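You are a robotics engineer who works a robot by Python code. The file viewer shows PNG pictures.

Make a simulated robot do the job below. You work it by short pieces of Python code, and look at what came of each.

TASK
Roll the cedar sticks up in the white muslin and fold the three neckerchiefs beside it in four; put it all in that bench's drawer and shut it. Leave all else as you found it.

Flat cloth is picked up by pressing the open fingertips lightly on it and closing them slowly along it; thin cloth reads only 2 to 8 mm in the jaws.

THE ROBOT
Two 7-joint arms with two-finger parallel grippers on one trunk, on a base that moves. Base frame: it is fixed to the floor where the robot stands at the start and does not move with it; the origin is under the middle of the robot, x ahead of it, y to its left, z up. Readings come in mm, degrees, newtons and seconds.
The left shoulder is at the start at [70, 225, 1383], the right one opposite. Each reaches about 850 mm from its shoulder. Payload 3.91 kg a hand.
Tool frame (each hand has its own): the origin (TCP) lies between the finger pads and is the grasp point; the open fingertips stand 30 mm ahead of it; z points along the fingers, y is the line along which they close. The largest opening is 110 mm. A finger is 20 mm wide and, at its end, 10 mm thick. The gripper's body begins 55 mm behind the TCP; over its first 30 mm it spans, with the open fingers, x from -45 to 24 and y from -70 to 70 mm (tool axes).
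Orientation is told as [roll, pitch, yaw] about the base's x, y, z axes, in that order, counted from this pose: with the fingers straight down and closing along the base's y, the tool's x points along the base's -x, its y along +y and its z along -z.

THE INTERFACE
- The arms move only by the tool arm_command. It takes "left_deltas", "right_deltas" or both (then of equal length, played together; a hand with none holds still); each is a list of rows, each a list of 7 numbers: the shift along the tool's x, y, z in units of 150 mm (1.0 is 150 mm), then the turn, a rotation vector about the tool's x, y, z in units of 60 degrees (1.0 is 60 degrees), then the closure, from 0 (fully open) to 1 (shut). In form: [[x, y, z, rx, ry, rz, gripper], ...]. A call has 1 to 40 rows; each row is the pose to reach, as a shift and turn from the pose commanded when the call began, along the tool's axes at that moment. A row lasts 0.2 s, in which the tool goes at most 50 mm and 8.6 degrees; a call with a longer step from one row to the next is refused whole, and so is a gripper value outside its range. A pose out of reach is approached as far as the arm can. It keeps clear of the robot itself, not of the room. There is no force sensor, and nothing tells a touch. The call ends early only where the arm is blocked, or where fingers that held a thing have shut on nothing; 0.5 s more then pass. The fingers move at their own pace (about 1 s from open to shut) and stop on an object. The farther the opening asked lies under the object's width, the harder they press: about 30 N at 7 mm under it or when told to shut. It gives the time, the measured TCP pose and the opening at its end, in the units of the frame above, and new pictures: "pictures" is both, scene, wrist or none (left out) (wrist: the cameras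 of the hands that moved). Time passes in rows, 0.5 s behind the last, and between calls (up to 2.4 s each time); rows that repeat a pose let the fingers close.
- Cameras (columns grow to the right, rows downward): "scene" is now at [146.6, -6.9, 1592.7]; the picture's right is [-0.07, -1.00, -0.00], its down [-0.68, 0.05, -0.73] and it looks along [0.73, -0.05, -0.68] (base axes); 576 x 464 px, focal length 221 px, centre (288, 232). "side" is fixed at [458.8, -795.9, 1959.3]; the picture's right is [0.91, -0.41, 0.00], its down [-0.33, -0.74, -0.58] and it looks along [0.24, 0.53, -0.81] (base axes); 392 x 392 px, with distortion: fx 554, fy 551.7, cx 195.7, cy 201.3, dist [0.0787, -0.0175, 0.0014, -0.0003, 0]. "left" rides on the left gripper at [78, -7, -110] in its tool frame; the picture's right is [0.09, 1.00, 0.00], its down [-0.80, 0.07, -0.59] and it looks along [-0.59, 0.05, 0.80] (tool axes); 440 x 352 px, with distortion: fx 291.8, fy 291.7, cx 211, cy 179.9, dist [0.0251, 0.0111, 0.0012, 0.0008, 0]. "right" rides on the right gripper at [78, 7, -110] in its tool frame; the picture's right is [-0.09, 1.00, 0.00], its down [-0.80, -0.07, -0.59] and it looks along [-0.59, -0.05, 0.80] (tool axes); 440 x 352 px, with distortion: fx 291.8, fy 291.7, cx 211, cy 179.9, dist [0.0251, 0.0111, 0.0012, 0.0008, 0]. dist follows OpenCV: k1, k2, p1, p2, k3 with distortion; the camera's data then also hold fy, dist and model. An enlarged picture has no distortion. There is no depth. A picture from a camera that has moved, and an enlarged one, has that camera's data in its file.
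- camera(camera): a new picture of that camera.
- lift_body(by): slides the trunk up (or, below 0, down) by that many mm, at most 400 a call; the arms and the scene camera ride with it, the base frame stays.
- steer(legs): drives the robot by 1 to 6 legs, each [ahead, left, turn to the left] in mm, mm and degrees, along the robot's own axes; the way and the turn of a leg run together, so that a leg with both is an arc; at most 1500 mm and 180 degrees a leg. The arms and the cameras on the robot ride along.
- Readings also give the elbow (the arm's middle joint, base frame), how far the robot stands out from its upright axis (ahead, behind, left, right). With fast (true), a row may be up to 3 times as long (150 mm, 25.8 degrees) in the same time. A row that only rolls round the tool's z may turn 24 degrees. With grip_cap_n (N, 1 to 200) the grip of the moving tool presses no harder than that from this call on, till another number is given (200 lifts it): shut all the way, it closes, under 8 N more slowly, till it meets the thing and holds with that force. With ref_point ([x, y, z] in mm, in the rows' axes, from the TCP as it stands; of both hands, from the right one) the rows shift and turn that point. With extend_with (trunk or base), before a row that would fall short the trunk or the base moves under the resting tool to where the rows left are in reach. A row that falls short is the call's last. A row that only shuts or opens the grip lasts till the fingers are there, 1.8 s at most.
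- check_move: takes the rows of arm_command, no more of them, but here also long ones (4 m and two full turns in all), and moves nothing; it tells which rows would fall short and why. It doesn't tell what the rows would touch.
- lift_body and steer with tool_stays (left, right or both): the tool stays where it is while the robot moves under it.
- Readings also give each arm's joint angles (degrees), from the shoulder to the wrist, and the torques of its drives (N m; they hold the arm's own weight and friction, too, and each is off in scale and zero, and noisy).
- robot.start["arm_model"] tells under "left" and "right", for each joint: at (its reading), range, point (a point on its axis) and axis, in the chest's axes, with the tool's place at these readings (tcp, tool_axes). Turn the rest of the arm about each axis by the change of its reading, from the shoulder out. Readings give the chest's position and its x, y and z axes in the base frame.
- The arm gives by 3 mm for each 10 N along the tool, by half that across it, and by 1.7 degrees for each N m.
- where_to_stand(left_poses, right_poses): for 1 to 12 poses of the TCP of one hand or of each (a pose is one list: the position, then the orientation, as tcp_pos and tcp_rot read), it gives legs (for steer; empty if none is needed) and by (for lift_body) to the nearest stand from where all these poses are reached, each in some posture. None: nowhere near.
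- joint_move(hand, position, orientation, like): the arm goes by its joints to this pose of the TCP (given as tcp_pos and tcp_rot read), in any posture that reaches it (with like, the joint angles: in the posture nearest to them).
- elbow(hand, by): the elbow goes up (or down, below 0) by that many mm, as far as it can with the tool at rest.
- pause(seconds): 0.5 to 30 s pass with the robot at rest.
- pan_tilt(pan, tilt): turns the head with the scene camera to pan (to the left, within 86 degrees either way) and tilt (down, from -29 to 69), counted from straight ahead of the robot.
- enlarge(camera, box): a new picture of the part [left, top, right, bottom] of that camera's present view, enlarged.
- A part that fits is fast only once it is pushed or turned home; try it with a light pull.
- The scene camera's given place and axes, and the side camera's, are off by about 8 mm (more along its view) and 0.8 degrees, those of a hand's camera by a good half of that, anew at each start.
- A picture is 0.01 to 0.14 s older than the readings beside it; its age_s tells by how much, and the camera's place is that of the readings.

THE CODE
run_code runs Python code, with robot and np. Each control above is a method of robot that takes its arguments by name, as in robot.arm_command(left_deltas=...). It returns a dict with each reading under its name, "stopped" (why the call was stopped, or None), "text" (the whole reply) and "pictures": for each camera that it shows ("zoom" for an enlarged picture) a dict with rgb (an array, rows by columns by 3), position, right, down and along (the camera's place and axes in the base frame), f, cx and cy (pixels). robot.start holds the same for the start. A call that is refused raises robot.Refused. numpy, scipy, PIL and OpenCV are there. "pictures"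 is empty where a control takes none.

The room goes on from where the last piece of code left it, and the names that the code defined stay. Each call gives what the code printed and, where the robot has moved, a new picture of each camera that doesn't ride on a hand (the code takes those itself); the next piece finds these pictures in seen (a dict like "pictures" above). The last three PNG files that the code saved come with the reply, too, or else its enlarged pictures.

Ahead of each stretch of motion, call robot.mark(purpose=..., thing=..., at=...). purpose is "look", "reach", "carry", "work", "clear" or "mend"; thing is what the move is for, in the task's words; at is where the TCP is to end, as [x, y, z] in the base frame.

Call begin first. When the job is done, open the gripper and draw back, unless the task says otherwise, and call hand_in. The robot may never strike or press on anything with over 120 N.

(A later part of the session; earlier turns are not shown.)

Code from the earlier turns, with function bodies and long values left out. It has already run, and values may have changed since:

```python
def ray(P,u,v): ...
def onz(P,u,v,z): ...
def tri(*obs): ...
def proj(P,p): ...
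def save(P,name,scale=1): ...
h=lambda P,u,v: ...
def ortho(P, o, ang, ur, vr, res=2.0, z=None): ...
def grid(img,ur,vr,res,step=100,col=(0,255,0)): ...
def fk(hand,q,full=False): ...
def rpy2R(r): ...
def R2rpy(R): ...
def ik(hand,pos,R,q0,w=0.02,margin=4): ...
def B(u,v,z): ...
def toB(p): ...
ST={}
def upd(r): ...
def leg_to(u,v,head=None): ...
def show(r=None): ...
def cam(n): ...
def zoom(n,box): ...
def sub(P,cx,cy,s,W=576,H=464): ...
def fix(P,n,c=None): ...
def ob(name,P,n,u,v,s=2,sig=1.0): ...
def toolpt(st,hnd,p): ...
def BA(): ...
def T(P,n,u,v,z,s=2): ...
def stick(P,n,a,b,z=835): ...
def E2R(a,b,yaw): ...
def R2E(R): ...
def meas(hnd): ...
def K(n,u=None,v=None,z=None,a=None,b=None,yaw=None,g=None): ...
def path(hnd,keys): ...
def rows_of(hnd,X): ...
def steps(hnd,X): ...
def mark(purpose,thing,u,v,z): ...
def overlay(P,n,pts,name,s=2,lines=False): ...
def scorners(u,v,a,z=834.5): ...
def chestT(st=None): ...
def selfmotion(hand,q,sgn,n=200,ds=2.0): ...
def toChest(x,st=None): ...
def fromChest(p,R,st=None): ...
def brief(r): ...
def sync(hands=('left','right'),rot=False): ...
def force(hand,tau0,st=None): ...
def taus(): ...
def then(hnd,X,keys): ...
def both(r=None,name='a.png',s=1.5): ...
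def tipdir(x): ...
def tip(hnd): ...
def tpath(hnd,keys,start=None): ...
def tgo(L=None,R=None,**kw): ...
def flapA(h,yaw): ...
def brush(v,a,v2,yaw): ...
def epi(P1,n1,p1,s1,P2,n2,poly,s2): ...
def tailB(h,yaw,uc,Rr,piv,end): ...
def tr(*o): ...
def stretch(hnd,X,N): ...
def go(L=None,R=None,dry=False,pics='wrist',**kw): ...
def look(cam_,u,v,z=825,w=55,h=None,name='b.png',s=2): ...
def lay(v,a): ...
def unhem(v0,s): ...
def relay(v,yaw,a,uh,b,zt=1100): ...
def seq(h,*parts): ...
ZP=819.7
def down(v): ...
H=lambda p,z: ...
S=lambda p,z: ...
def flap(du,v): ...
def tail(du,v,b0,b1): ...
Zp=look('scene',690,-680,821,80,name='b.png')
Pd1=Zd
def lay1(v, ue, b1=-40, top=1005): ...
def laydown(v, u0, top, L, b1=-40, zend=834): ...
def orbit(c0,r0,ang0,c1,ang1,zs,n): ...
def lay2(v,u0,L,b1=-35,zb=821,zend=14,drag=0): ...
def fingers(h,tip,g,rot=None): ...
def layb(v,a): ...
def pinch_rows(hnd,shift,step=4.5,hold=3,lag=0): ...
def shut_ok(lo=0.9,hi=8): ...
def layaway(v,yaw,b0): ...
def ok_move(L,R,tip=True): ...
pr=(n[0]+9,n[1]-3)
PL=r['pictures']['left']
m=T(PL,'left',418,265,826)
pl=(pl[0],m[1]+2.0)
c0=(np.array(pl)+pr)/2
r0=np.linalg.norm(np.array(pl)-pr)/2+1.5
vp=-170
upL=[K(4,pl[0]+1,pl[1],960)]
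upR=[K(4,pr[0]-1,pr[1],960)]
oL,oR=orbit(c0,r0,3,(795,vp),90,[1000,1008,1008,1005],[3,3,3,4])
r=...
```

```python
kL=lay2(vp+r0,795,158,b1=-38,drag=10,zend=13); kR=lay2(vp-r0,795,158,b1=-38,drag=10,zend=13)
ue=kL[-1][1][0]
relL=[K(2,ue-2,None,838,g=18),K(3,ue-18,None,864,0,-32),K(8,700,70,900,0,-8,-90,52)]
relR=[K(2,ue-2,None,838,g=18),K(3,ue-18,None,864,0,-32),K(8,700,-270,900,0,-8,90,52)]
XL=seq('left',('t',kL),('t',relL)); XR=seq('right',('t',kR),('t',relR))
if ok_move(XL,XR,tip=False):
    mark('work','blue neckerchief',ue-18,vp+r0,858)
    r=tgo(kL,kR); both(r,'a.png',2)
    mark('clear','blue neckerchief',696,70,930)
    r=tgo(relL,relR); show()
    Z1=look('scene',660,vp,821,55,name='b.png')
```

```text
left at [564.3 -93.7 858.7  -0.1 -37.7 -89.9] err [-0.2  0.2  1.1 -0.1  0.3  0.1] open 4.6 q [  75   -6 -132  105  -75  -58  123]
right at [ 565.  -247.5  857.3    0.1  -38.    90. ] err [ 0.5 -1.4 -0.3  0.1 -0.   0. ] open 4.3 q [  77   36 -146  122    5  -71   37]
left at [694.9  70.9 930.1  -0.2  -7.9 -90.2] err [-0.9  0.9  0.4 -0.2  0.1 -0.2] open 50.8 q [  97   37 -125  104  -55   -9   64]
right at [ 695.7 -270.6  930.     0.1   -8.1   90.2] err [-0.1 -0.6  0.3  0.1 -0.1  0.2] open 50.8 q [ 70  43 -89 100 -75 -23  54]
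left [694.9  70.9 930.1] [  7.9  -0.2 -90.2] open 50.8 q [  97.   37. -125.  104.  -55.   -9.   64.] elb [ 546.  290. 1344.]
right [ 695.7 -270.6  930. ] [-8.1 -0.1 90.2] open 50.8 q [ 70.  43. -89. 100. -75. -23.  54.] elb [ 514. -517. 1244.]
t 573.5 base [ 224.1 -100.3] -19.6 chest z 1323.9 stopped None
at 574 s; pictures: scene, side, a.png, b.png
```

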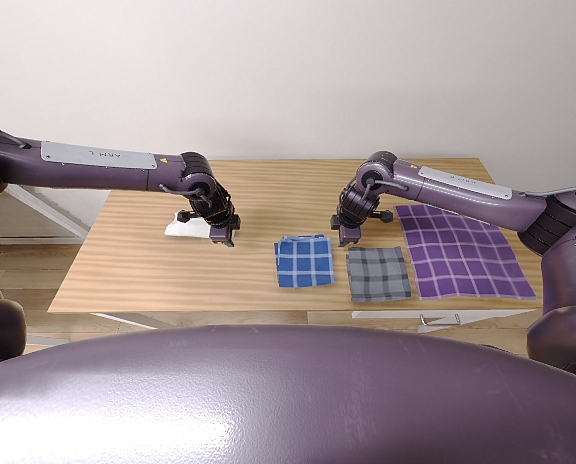

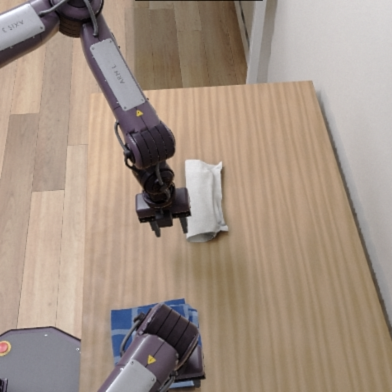

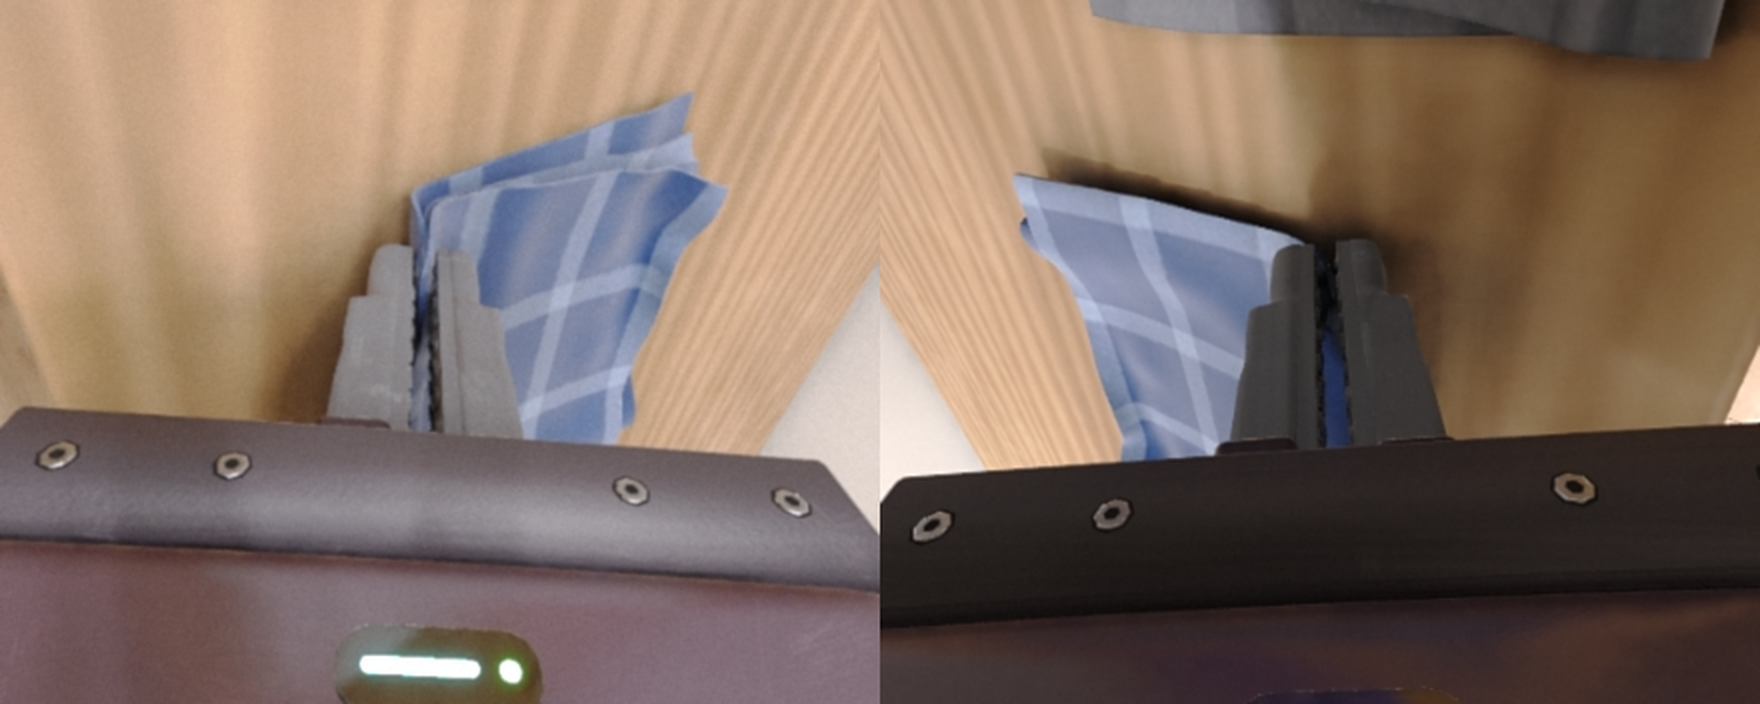

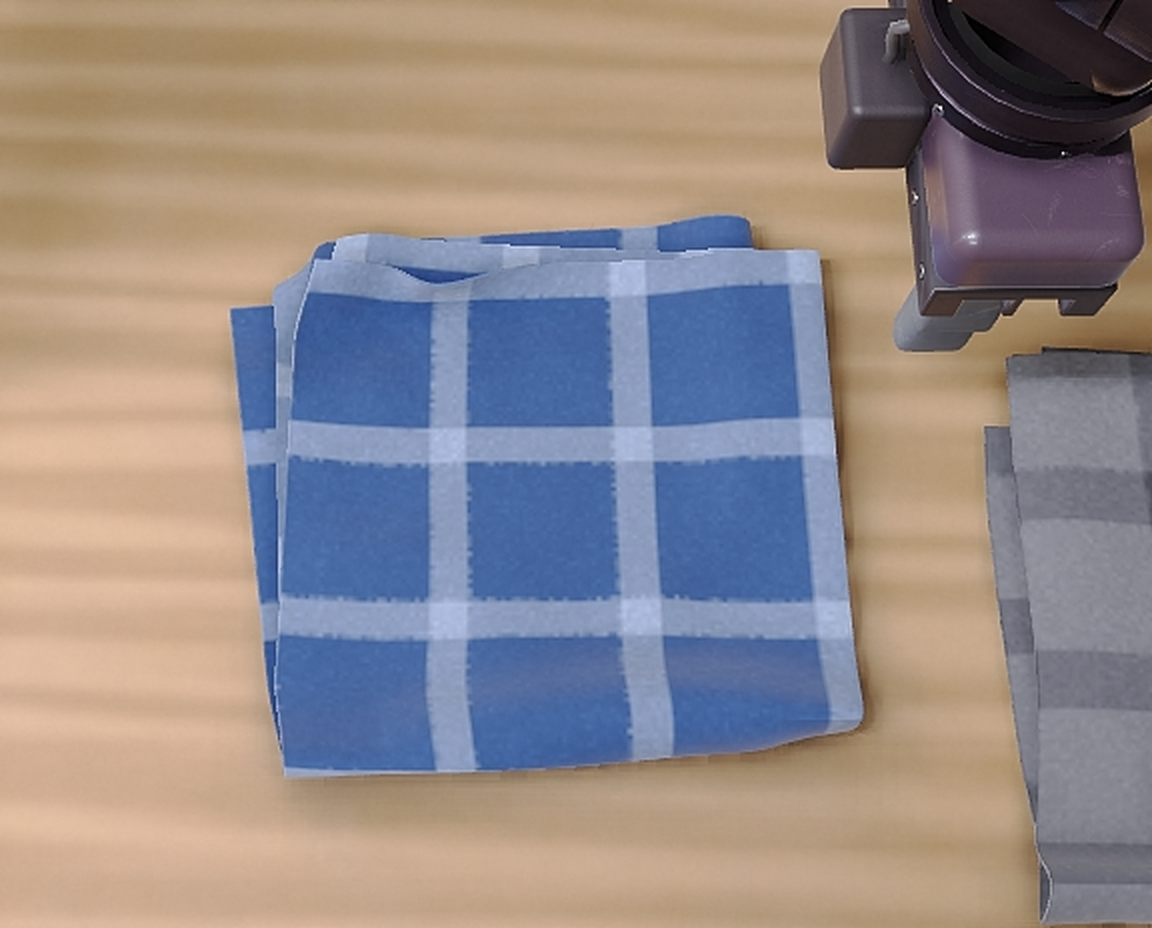

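```python
print('blue',[T(Z1,'scene',*p,826) for p in [(285,776),(862,725),(818,251),(315,260),(231,309),(748,218)]]); Zbl=Z1
print('purple',[T(Zp,'scene',*p,821) for p in [(294,803),(1125,799),(844,157),(250,447),(980,436)]])
mark('reach','purple neckerchief',665,-520,930)
r=upd(robot.steer(legs=[leg_to(192,-692)])); sync(rot=True); show()
Z=look('scene',700,-700,821,85,name='b.png')
Pd2=look('scene',500,-620,760,100,name='c.png')
```

```text
blue [array([556.8, -78. , 826. ]), array([ 573.1, -253. ,  826. ]), array([ 738.5, -255.1,  826. ]), array([734.5, -83.8, 826. ]), array([715.6, -55.9, 826. ]), array([ 751.4, -232.3,  826. ])]
purple [array([ 522.4, -510.2,  821. ]), array([ 525. , -874.2,  821. ]), array([ 886.2, -878.5,  821. ]), array([ 701.4, -519.7,  821. ]), array([ 708. , -883.3,  821. ])]
left [ 660.9 -511.9  929.6] [  7.9  -0.2 -89.9] open 50.8 q [  97.   37. -125.  104.  -55.   -9.   64.] elb [ 511. -294. 1344.]
right [ 663.  -853.8  929.6] [-8.2  0.  90.5] open 50.8 q [ 70.  43. -89. 100. -75. -24.  53.] elb [  483. -1102.  1244.]
t 577.2 base [ 194.5 -688.9] -19.5 chest z 1323.9 stopped None
at 577 s; pictures: scene, side, b.png, c.png
```

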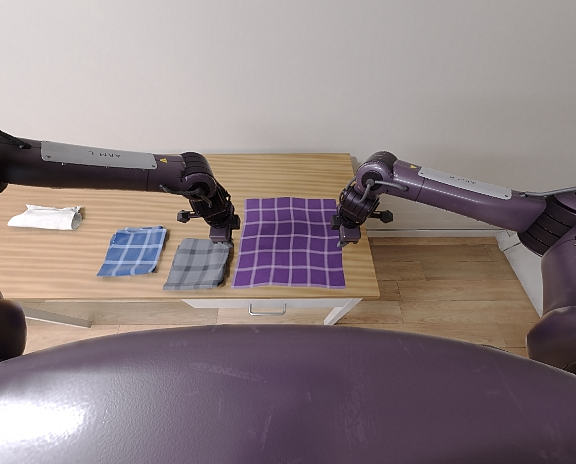

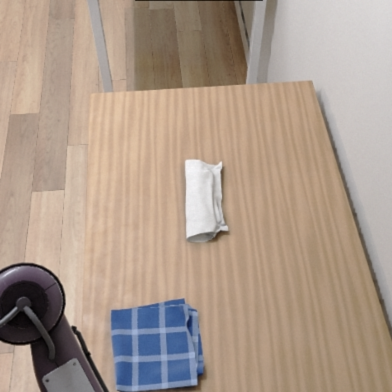

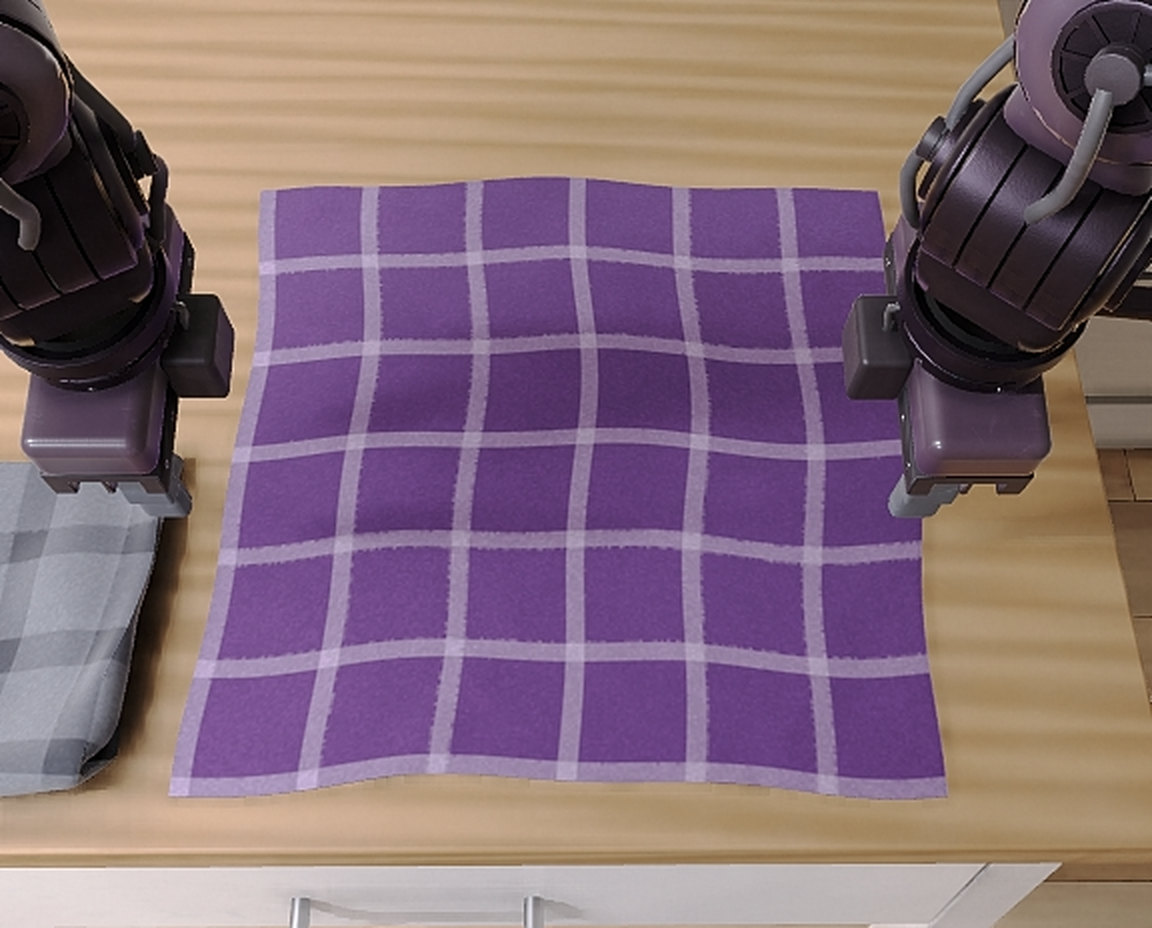

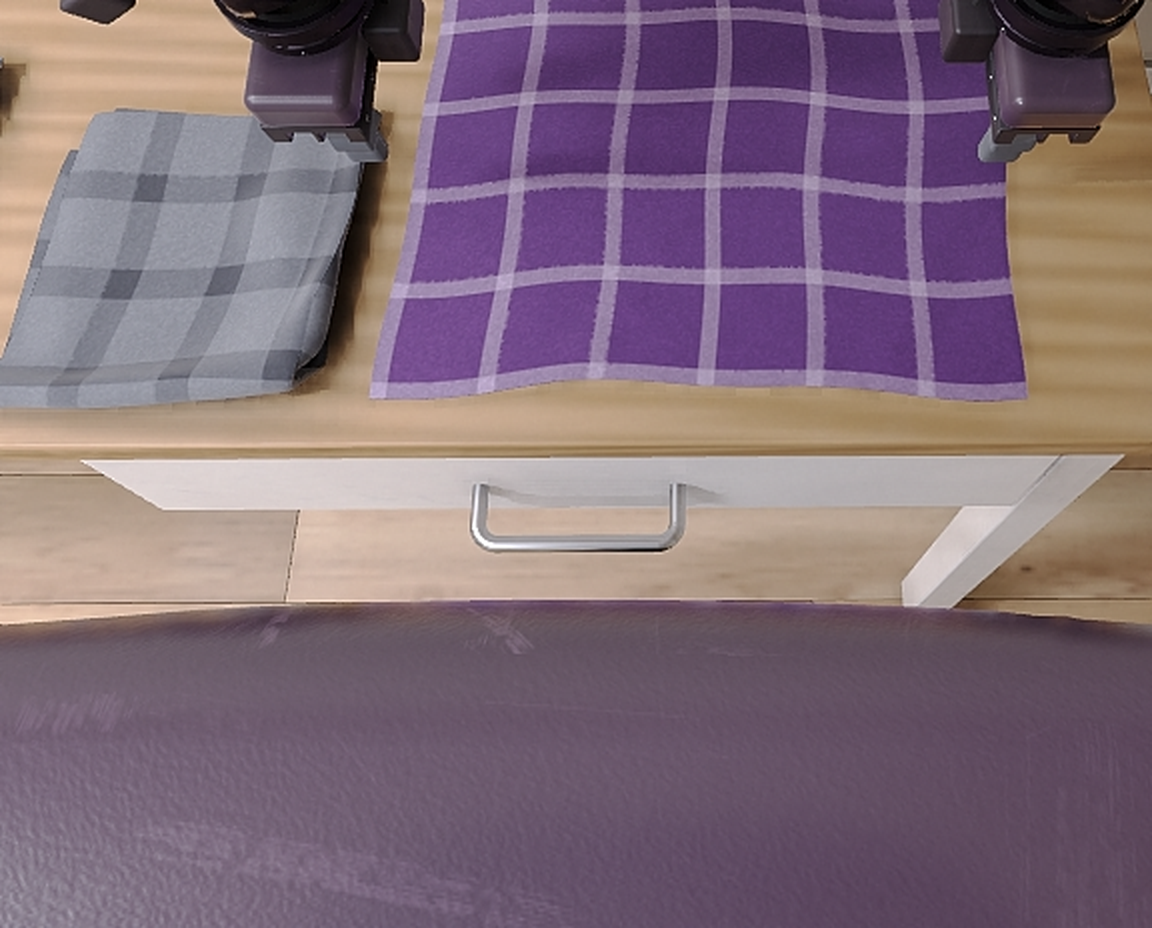

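```python
for n,a,b in [('bl',(156,510),(163,509)),('rootL',(521,484),(481,487)),('rootR',(721,483),(678,486)),('barmid',(637,542),(580,543))]:
    print(n,tr((Pd1,'scene',*a,2),(Pd2,'scene',*b,2)))
mL=T(Z,'scene',231,462,821); mR=np.array([708,-883.3,821]); print(mL,T(Z,'scene',899,454,821))
kL=[K(5,mL[0],mL[1]-9,833,0,0,-90,52)]; kR=[K(5,mR[0],mR[1]+9,833,0,0,90,52)]
mark('reach','purple neckerchief',mL[0],mL[1]-9,863)
r=tgo(kL,kR); both(r,'a.png',2); show()
PL=r['pictures']['left']; PR=r['pictures']['right']
```

```text
bl (array([ 495.1, -342. ,  661. ]), array([0.3, 0.3]))
rootL (array([ 497.3, -558.1,  722.1]), array([0.8, 0.8]))
rootR (array([ 498.2, -678.3,  723.5]), array([0.5, 0.5]))
barmid (array([ 464.7, -620.3,  721.9]), array([0.2, 0.2]))
[ 700.  -516.2  821. ] [ 707.5 -869.8  821. ]
left at [ 699.4 -527.   863.5   -0.     0.   -89.9] err [-0.6 -1.8  0.5  0.   0.   0.1] open 50.8 q [  86   26 -122   80  -55    2   56]
right at [ 707.4 -875.6  862.5    0.2    0.    90. ] err [-0.6 -1.3 -0.5  0.2  0.   0. ] open 50.8 q [ 67  33 -91  74 -71 -14  38]
left [ 699.4 -527.   863.5] [  0.    0.  -89.9] open 50.8 q [  86.   26. -122.   80.  -55.    2.   56.] elb [ 538. -348. 1292.]
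right [ 707.4 -875.6  862.5] [ 0.  -0.2 90. ] open 50.8 q [ 67.  33. -91.  74. -71. -14.  38.] elb [  504. -1061.  1222.]
t 578.7 base [ 194.6 -689.1] -19.5 chest z 1323.6 stopped None
at 579 s; pictures: scene, side, a.png
```

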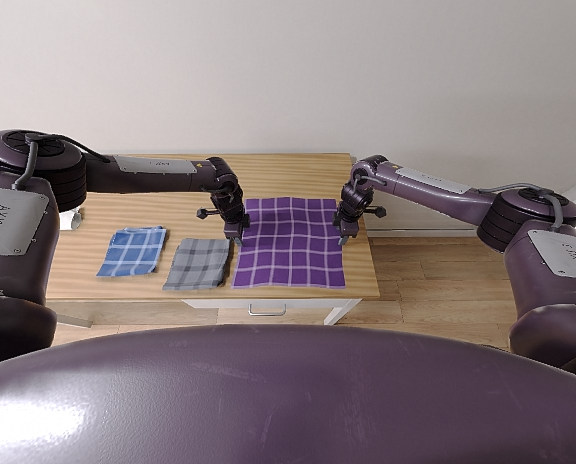

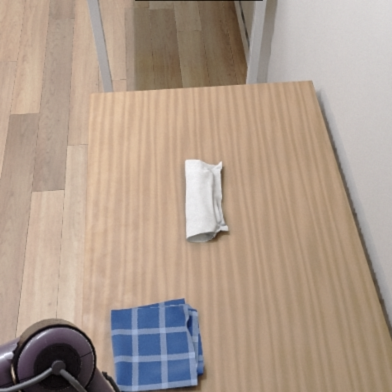

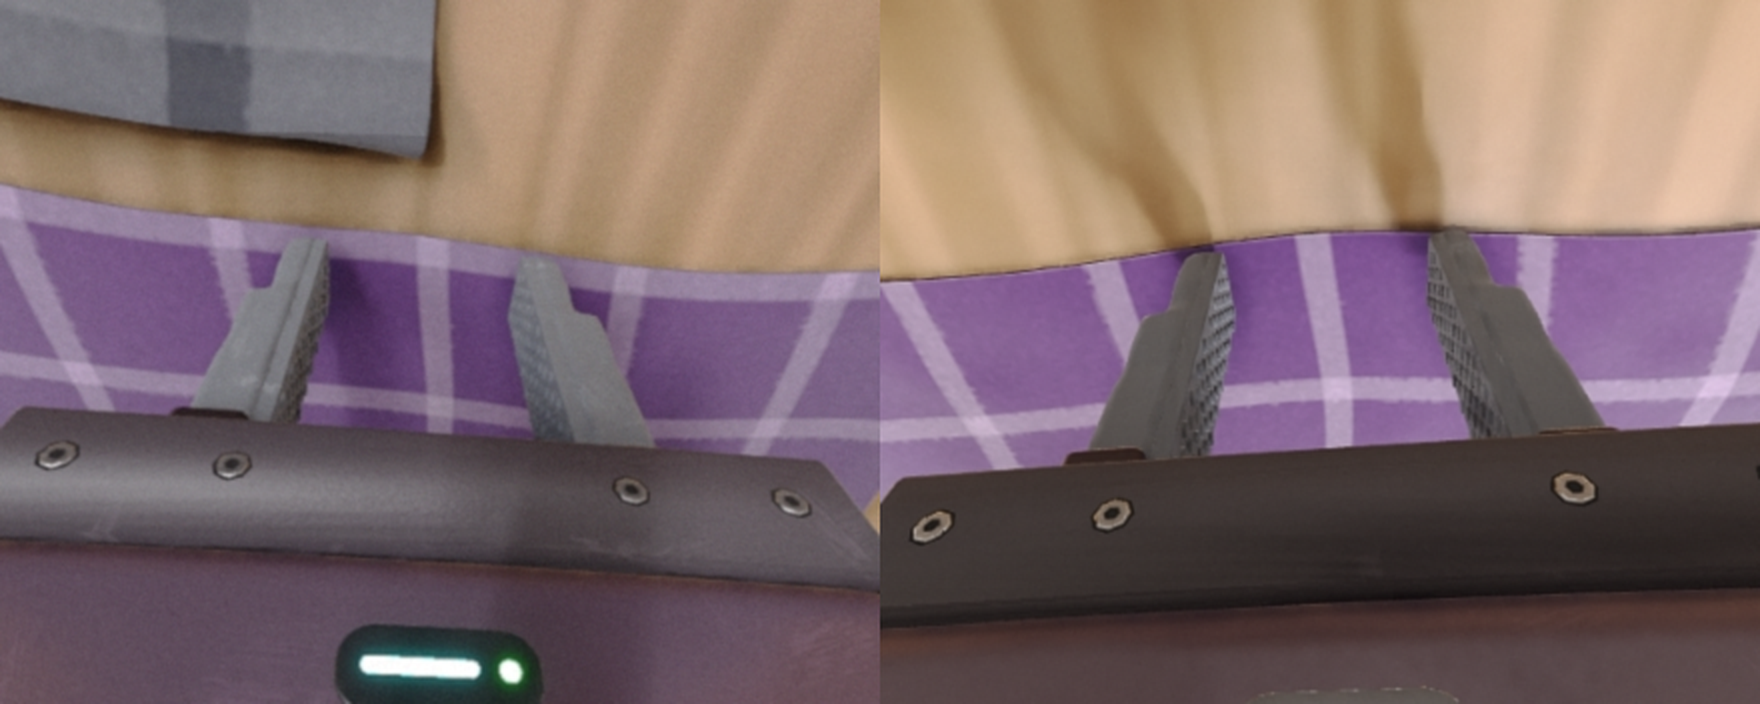

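```python
mL=T(PL,'left',418,237,821.5); mR=T(PR,'right',449,233,821.5); print(mL,mR)
pl=(mL[0],mL[1]-9); pr=(mR[0],mR[1]+9)
mark('reach','purple neckerchief',*pl,850)
r=go(seq('left',('t',[K(2,*pl,ZP),K(1)]),('p',(0,0),4.0)),seq('right',('t',[K(2,*pr,ZP),K(1)]),('p',(0,0),4.0)),pics='none')
ok=shut_ok(); both(None,'c.png',2)
hs=np.linalg.norm(np.array(pl)-pr)/2+2; vc=-705
kL=[K(2,None,None,845),K(4,740,vc+hs-1,950),K(4,800,vc+hs,1008)]; kR=[K(2,None,None,845),K(4,742,vc-hs+1,950),K(4,800,vc-hs,1008)]
if ok and ok_move(kL,kR):
    mark('work','purple neckerchief',800,vc+hs,1038)
    r=tgo(kL,kR)
both(None,'a.png',2)
Z1=look('scene',785,vc,920,100,name='b.png')
```

```text
[ 698.1 -520.3  821.5] [ 706.6 -883.3  821.5]
left at [ 698.6 -531.2  851.7   -0.    -0.1  -90.2] err [ 0.5 -1.9  2.  -0.  -0.1 -0.2] open 2.6 q [  84   24 -122   78  -54    1   55]
right at [ 706.5 -875.6  851.8    0.1   -0.1   90.1] err [-0.1 -1.3  2.1  0.1 -0.1  0.1] open 2.6 q [ 66  32 -92  72 -70 -15  37]
jaws [2.6, 2.6]
left at [ 801.  -533.5 1039.    -0.    -0.1  -90.2] err [ 1.  -3.   1.  -0.  -0.1 -0.2] open 2.6 q [ 102   17 -119   63  -72   21   46]
right at [ 800.  -881.2 1038.1    0.1    0.1   90.2] err [ 0.  -1.7  0.1  0.1  0.1  0.2] open 2.3 q [ 102   22 -119   65  -72   20   42]
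at 587 s; pictures: scene, side, c.png, a.png, b.png
```

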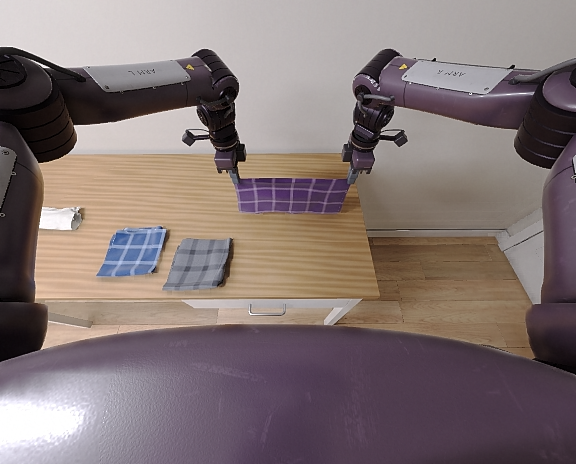

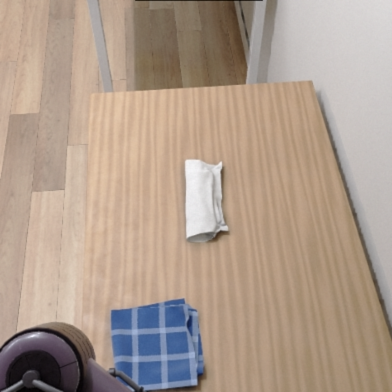

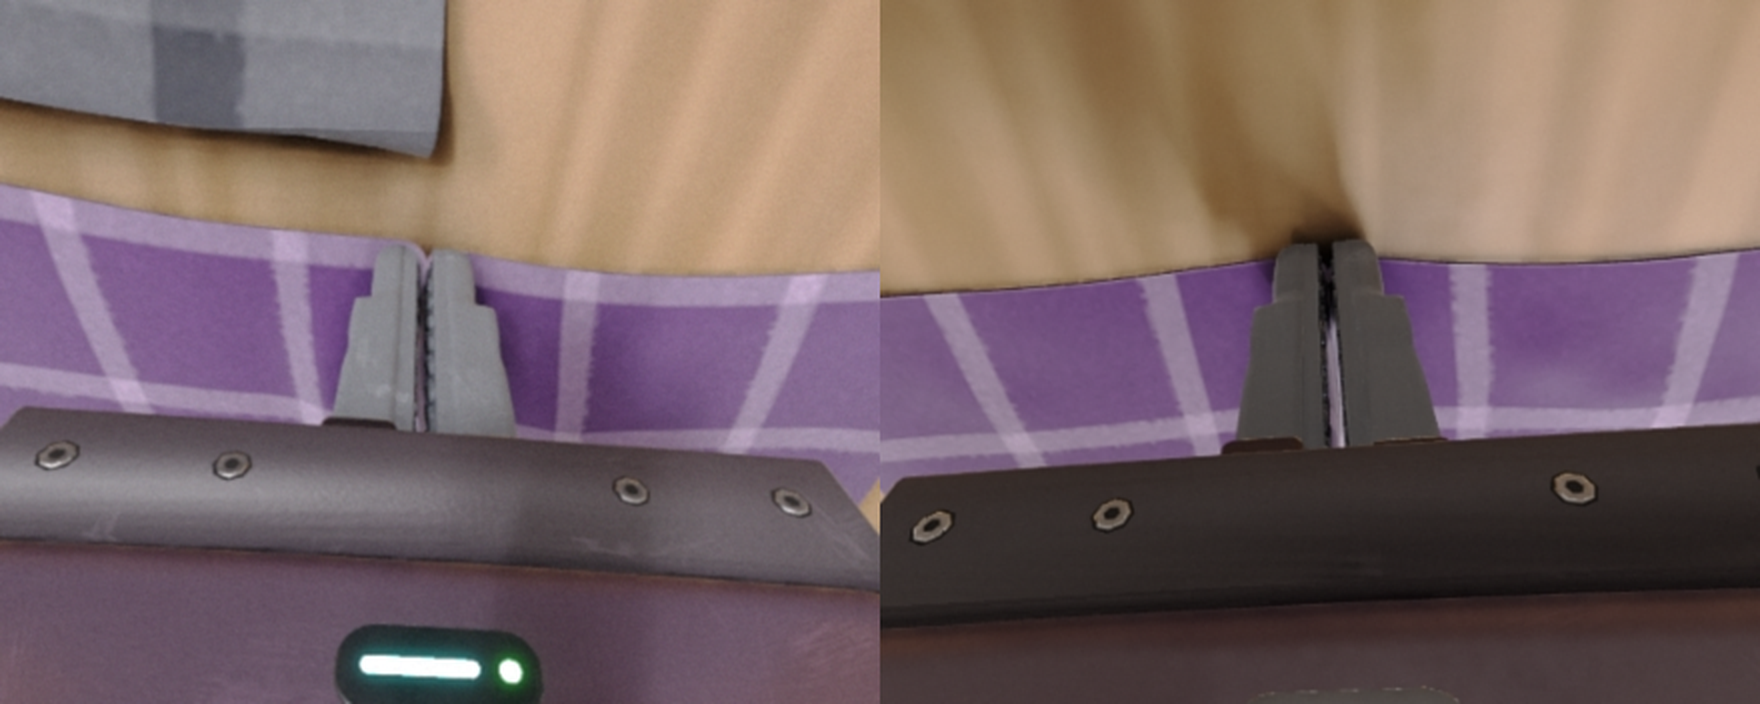

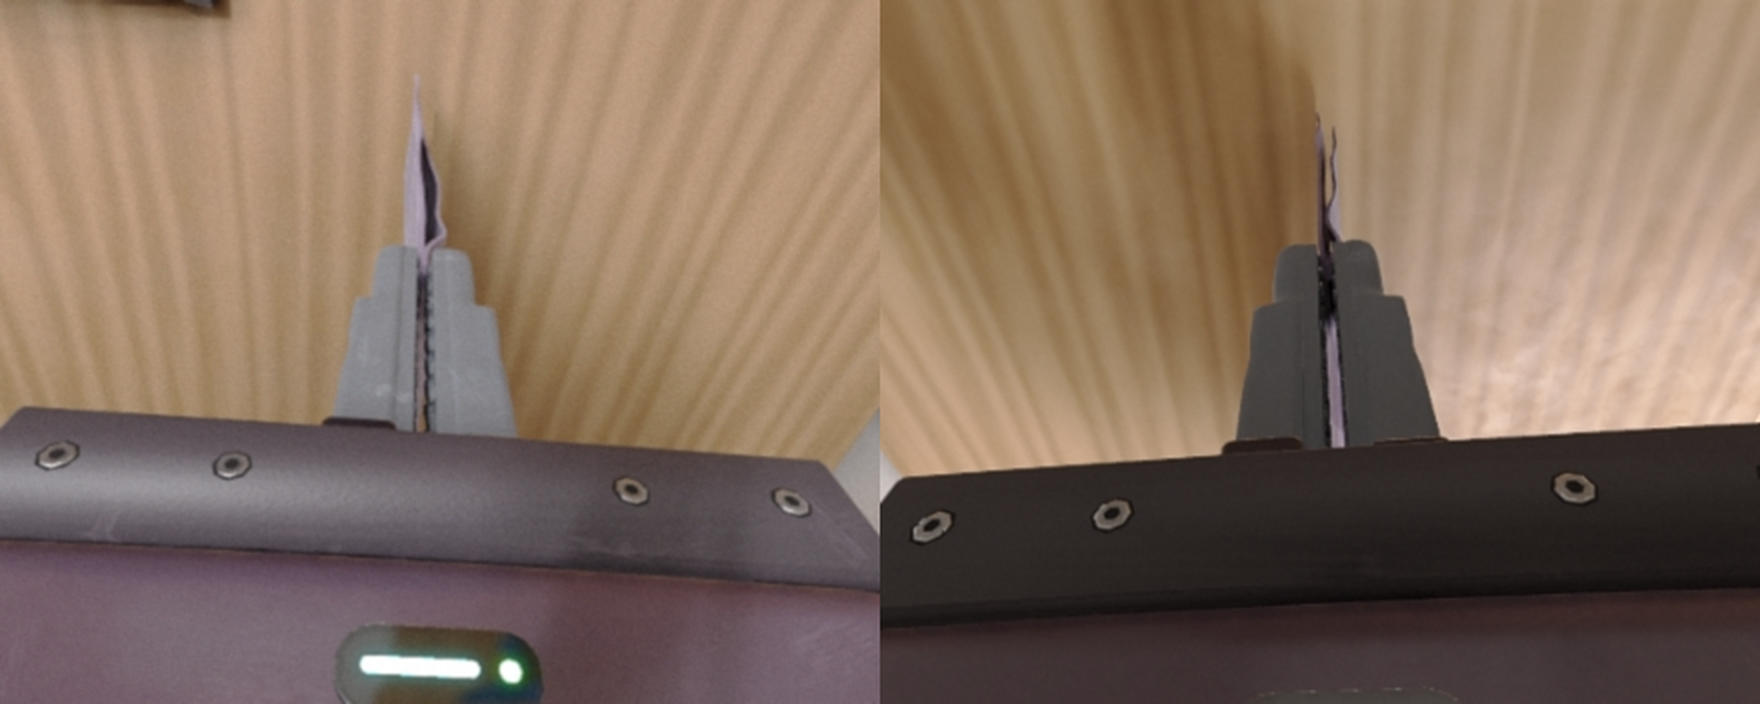

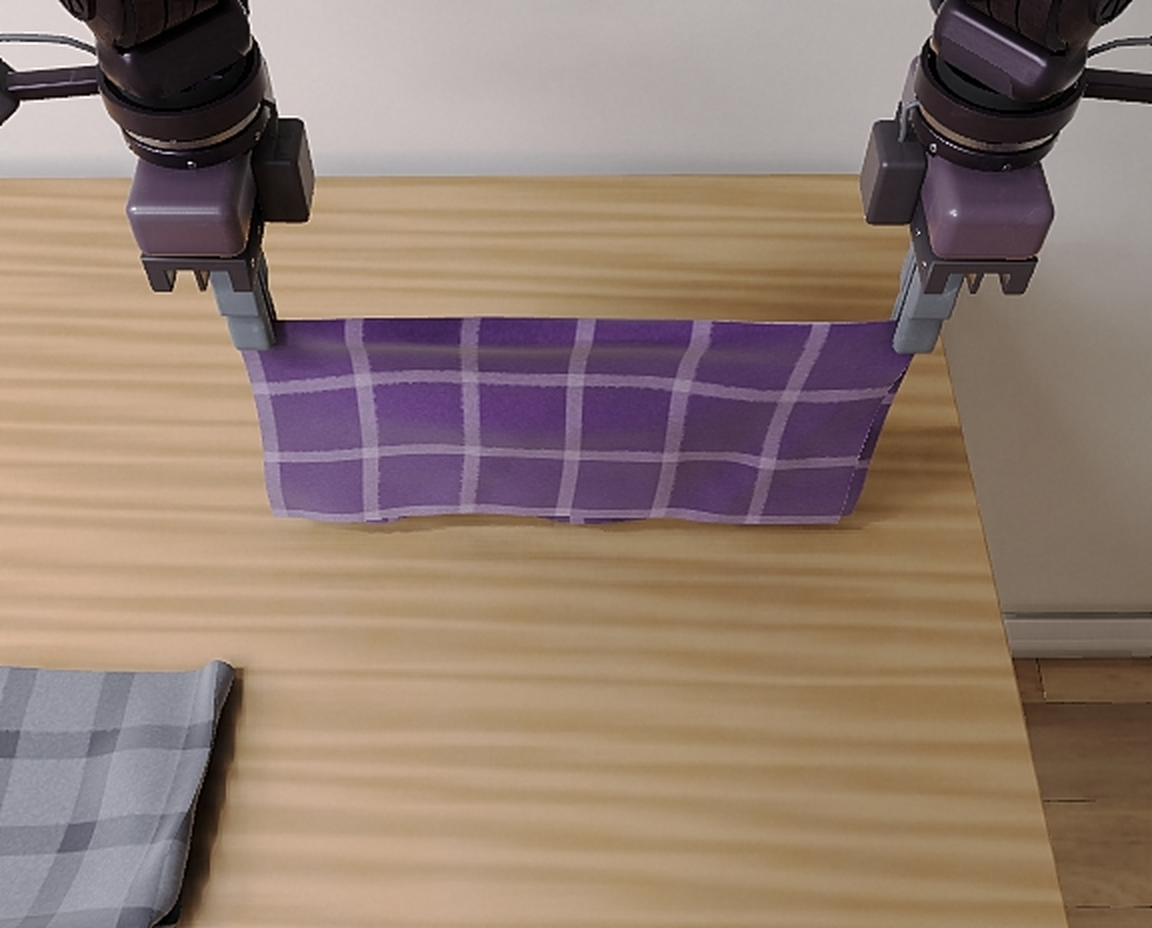

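```python
kL=laydown(vc+hs,800,1008,163); kR=laydown(vc-hs,800,1008,163)
for k in (kL,kR):
    k[-1][1][0]-=2; k[-2][1][0]-=3; k[-3][1][0]-=3; k[1][1][0]-=4
ue=kL[-1][1][0]; print(ue)
relL=[K(2,ue-2,None,837,g=16),K(3,ue-22,None,862,0,-34),K(6,ue+85,vc+110,895,0,-12,-130,40),K(8,ue+150,vc,848,0,0,-180,54)]
relR=[K(2,ue-2,None,837,g=16),K(3,ue-22,None,862,0,-34),K(6,ue-18,vc-118,885,0,-12,50,40),K(8,ue-2,vc-2,850,0,0,0,54)]
if ok_move(seq('left',('t',kL),('t',relL)),seq('right',('t',kR),('t',relR)),tip=False):
    mark('work','purple neckerchief',ue-19,vc+hs,857)
    r=tgo(kL,kR)
    Z0=look('scene',690,vc,821,85,name='c.png')
    mark('reach','purple neckerchief',ue+150,vc,878)
    r=tgo(relL,relR)
    both(r,'a.png',2); show()
    PL=r['pictures']['left']; PR=r['pictures']['right']
    Z1=look('scene',690,vc,821,85,name='b.png')
```

```text
601
left at [ 581.3 -532.3  857.6    0.   -40.   -90.1] err [-0.4 -1.8  0.6  0.  -0.  -0.1] open 2.3 q [  78   40 -142  118    4  -65   33]
right at [ 582.  -880.8  856.7    0.3  -40.1   90. ] err [ 0.3 -1.3 -0.3  0.3 -0.1  0. ] open 2.3 q [  72   52 -139  118   19  -59   12]
stretched to 23
left at [ 751.3 -706.7  878.2   -0.    -0.1  179.9] err [  0.3  -1.7   0.2  -0.   -0.1 359.9] open 54.8 q [  75   -8 -105   36  -70    1  -43]
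right at [ 598.8 -708.8  880.     0.4    0.2    0.2] err [-0.2 -1.8 -0.   0.4  0.2  0.2] open 54.1 q [ 68  17 -96  89 -76 -21 160]
left [ 751.3 -706.7  878.2] [  0.    0.1 179.9] open 54.8 q [  75.   -8. -105.   36.  -70.    1.  -43.] elb [ 545. -526. 1241.]
right [ 598.8 -708.8  880. ] [0.4 0.2 0.2] open 54.1 q [ 68.  17. -96.  89. -76. -21. 160.] elb [ 533. -983. 1210.]
t 597.5 base [ 194.6 -689.1] -19.5 chest z 1323.2 stopped None
at 598 s; pictures: scene, side, c.png, a.png, b.png
```

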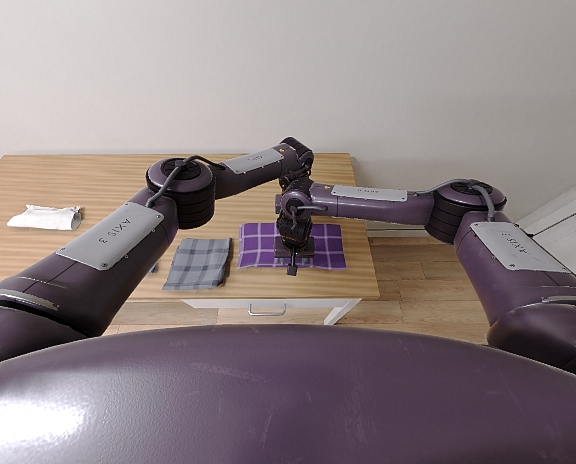

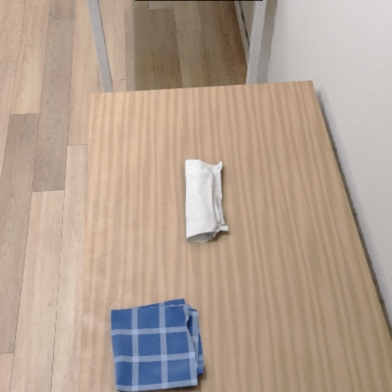

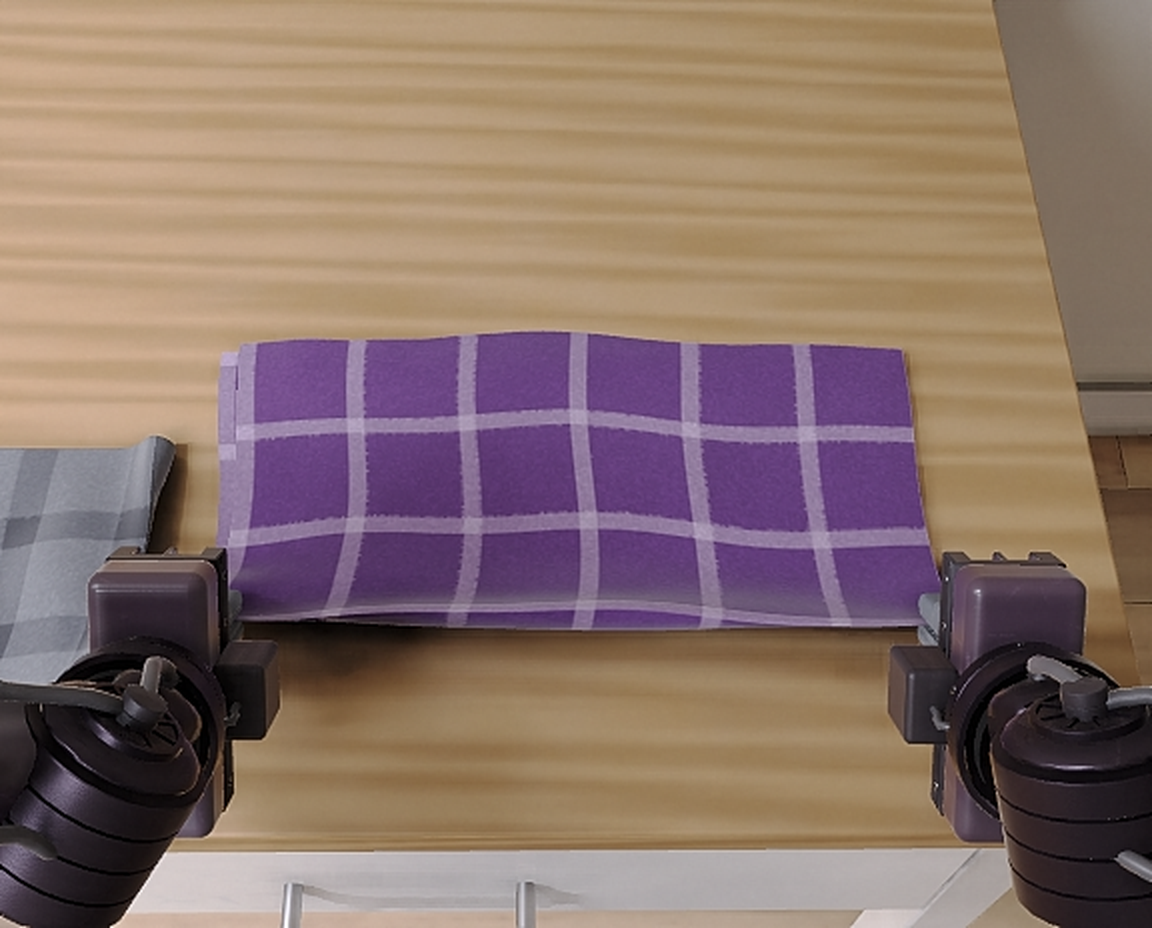

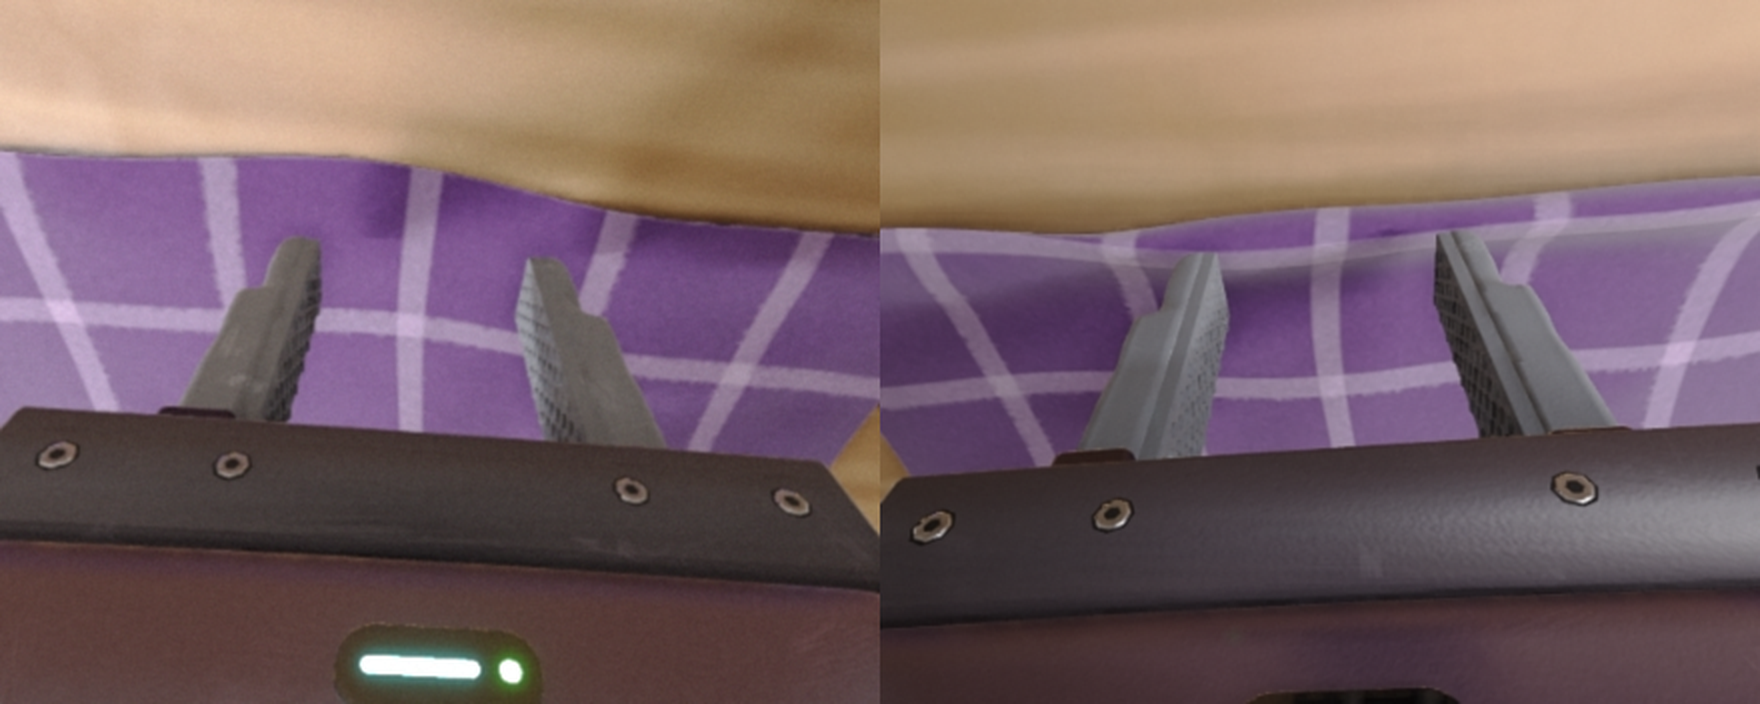

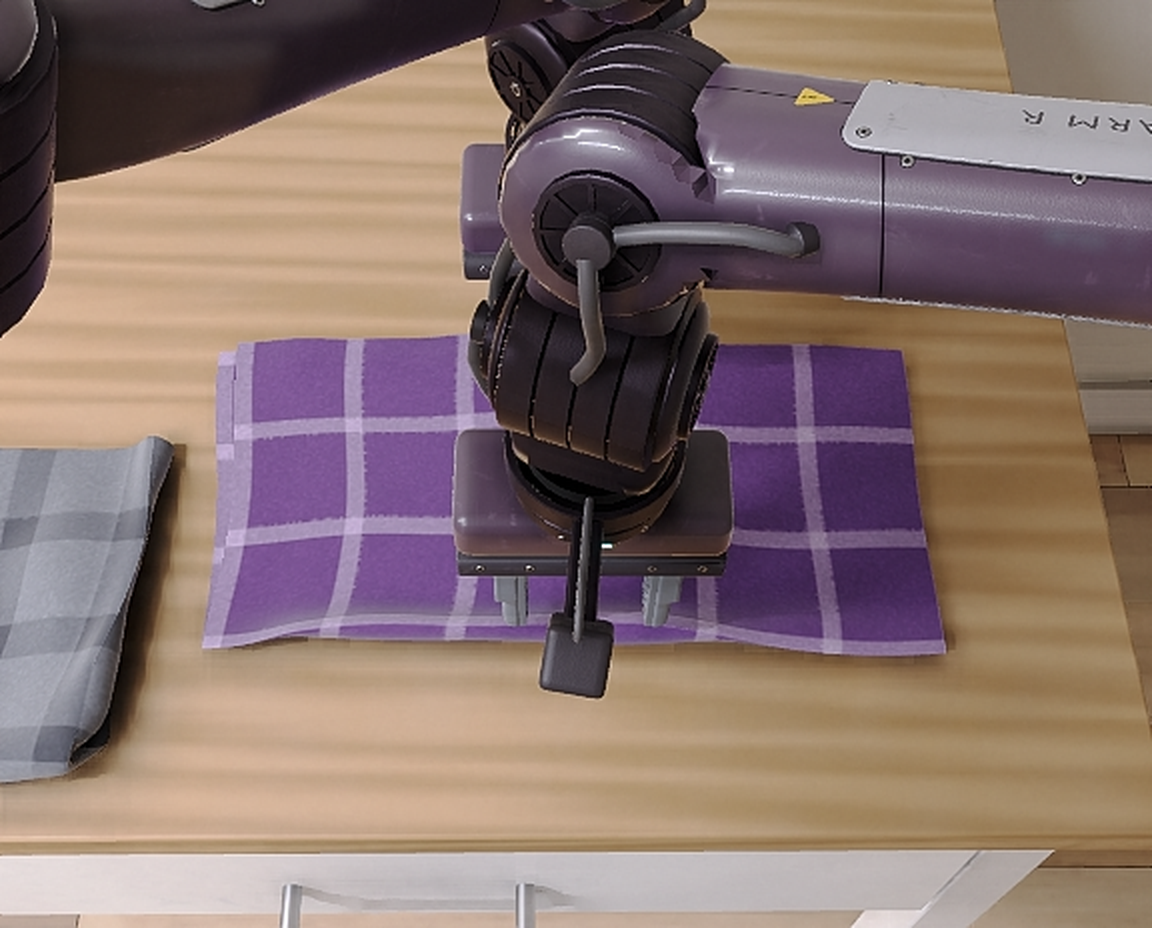

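```python
sync()
f=T(PL,'left',414,169,824); f2=T(PL,'left',401,265,824); n=T(PR,'right',469,208,828); n2=T(PR,'right',461,255,826); print(f,f2,n,n2)
pl=(f[0]-27,f2[1]); pr=(n[0]+9,n2[1])
c0=(np.array(pl)+pr)/2; r0=np.linalg.norm(np.array(pl)-pr)/2+1.5; print(pl,pr,r0)
mark('reach','purple neckerchief',*pl,851)
XL=seq('left',('t',[K(3,*pl,826),K(1,z=ZP+.4),K(1)]),('p',(0,0),4.0)); XR=seq('right',('t',[K(3,*pr,826),K(1,z=ZP+.6),K(1)]),('p',(0,0),4.0))
if ok_move(XL,XR,tip=False):
    r=go(XL,XR)
    shut_ok(); both(None,'a.png',2)
    save(zoom('left',[170,70,270,150]),'b.png',2)
```

```text
[ 773.3 -703.2  824. ] [ 742.8 -701.5  824. ] [ 589.7 -701.4  828. ] [ 604.9 -704.2  826. ]
(np.float64(746.3483868150779), np.float64(-701.4749657404132)) (np.float64(598.7168295364573), np.float64(-704.2310737729052)) 75.32864084486012
left at [ 746.5 -701.5  852.5   -0.     0.  -179.9] err [0.1 0.  2.4 0.  0.  0.1] open 2.3 q [  72   -9 -106   33  -68    1  -45]
right at [ 599.2 -703.3  852.3    0.2    0.     0. ] err [ 0.5  1.   2.   0.1 -0.1 -0.1] open 7.9 q [ 65  15 -97  84 -73 -23 157]
jaws [2.3, 7.9]
at 608 s; pictures: scene, side, a.png, b.png
```

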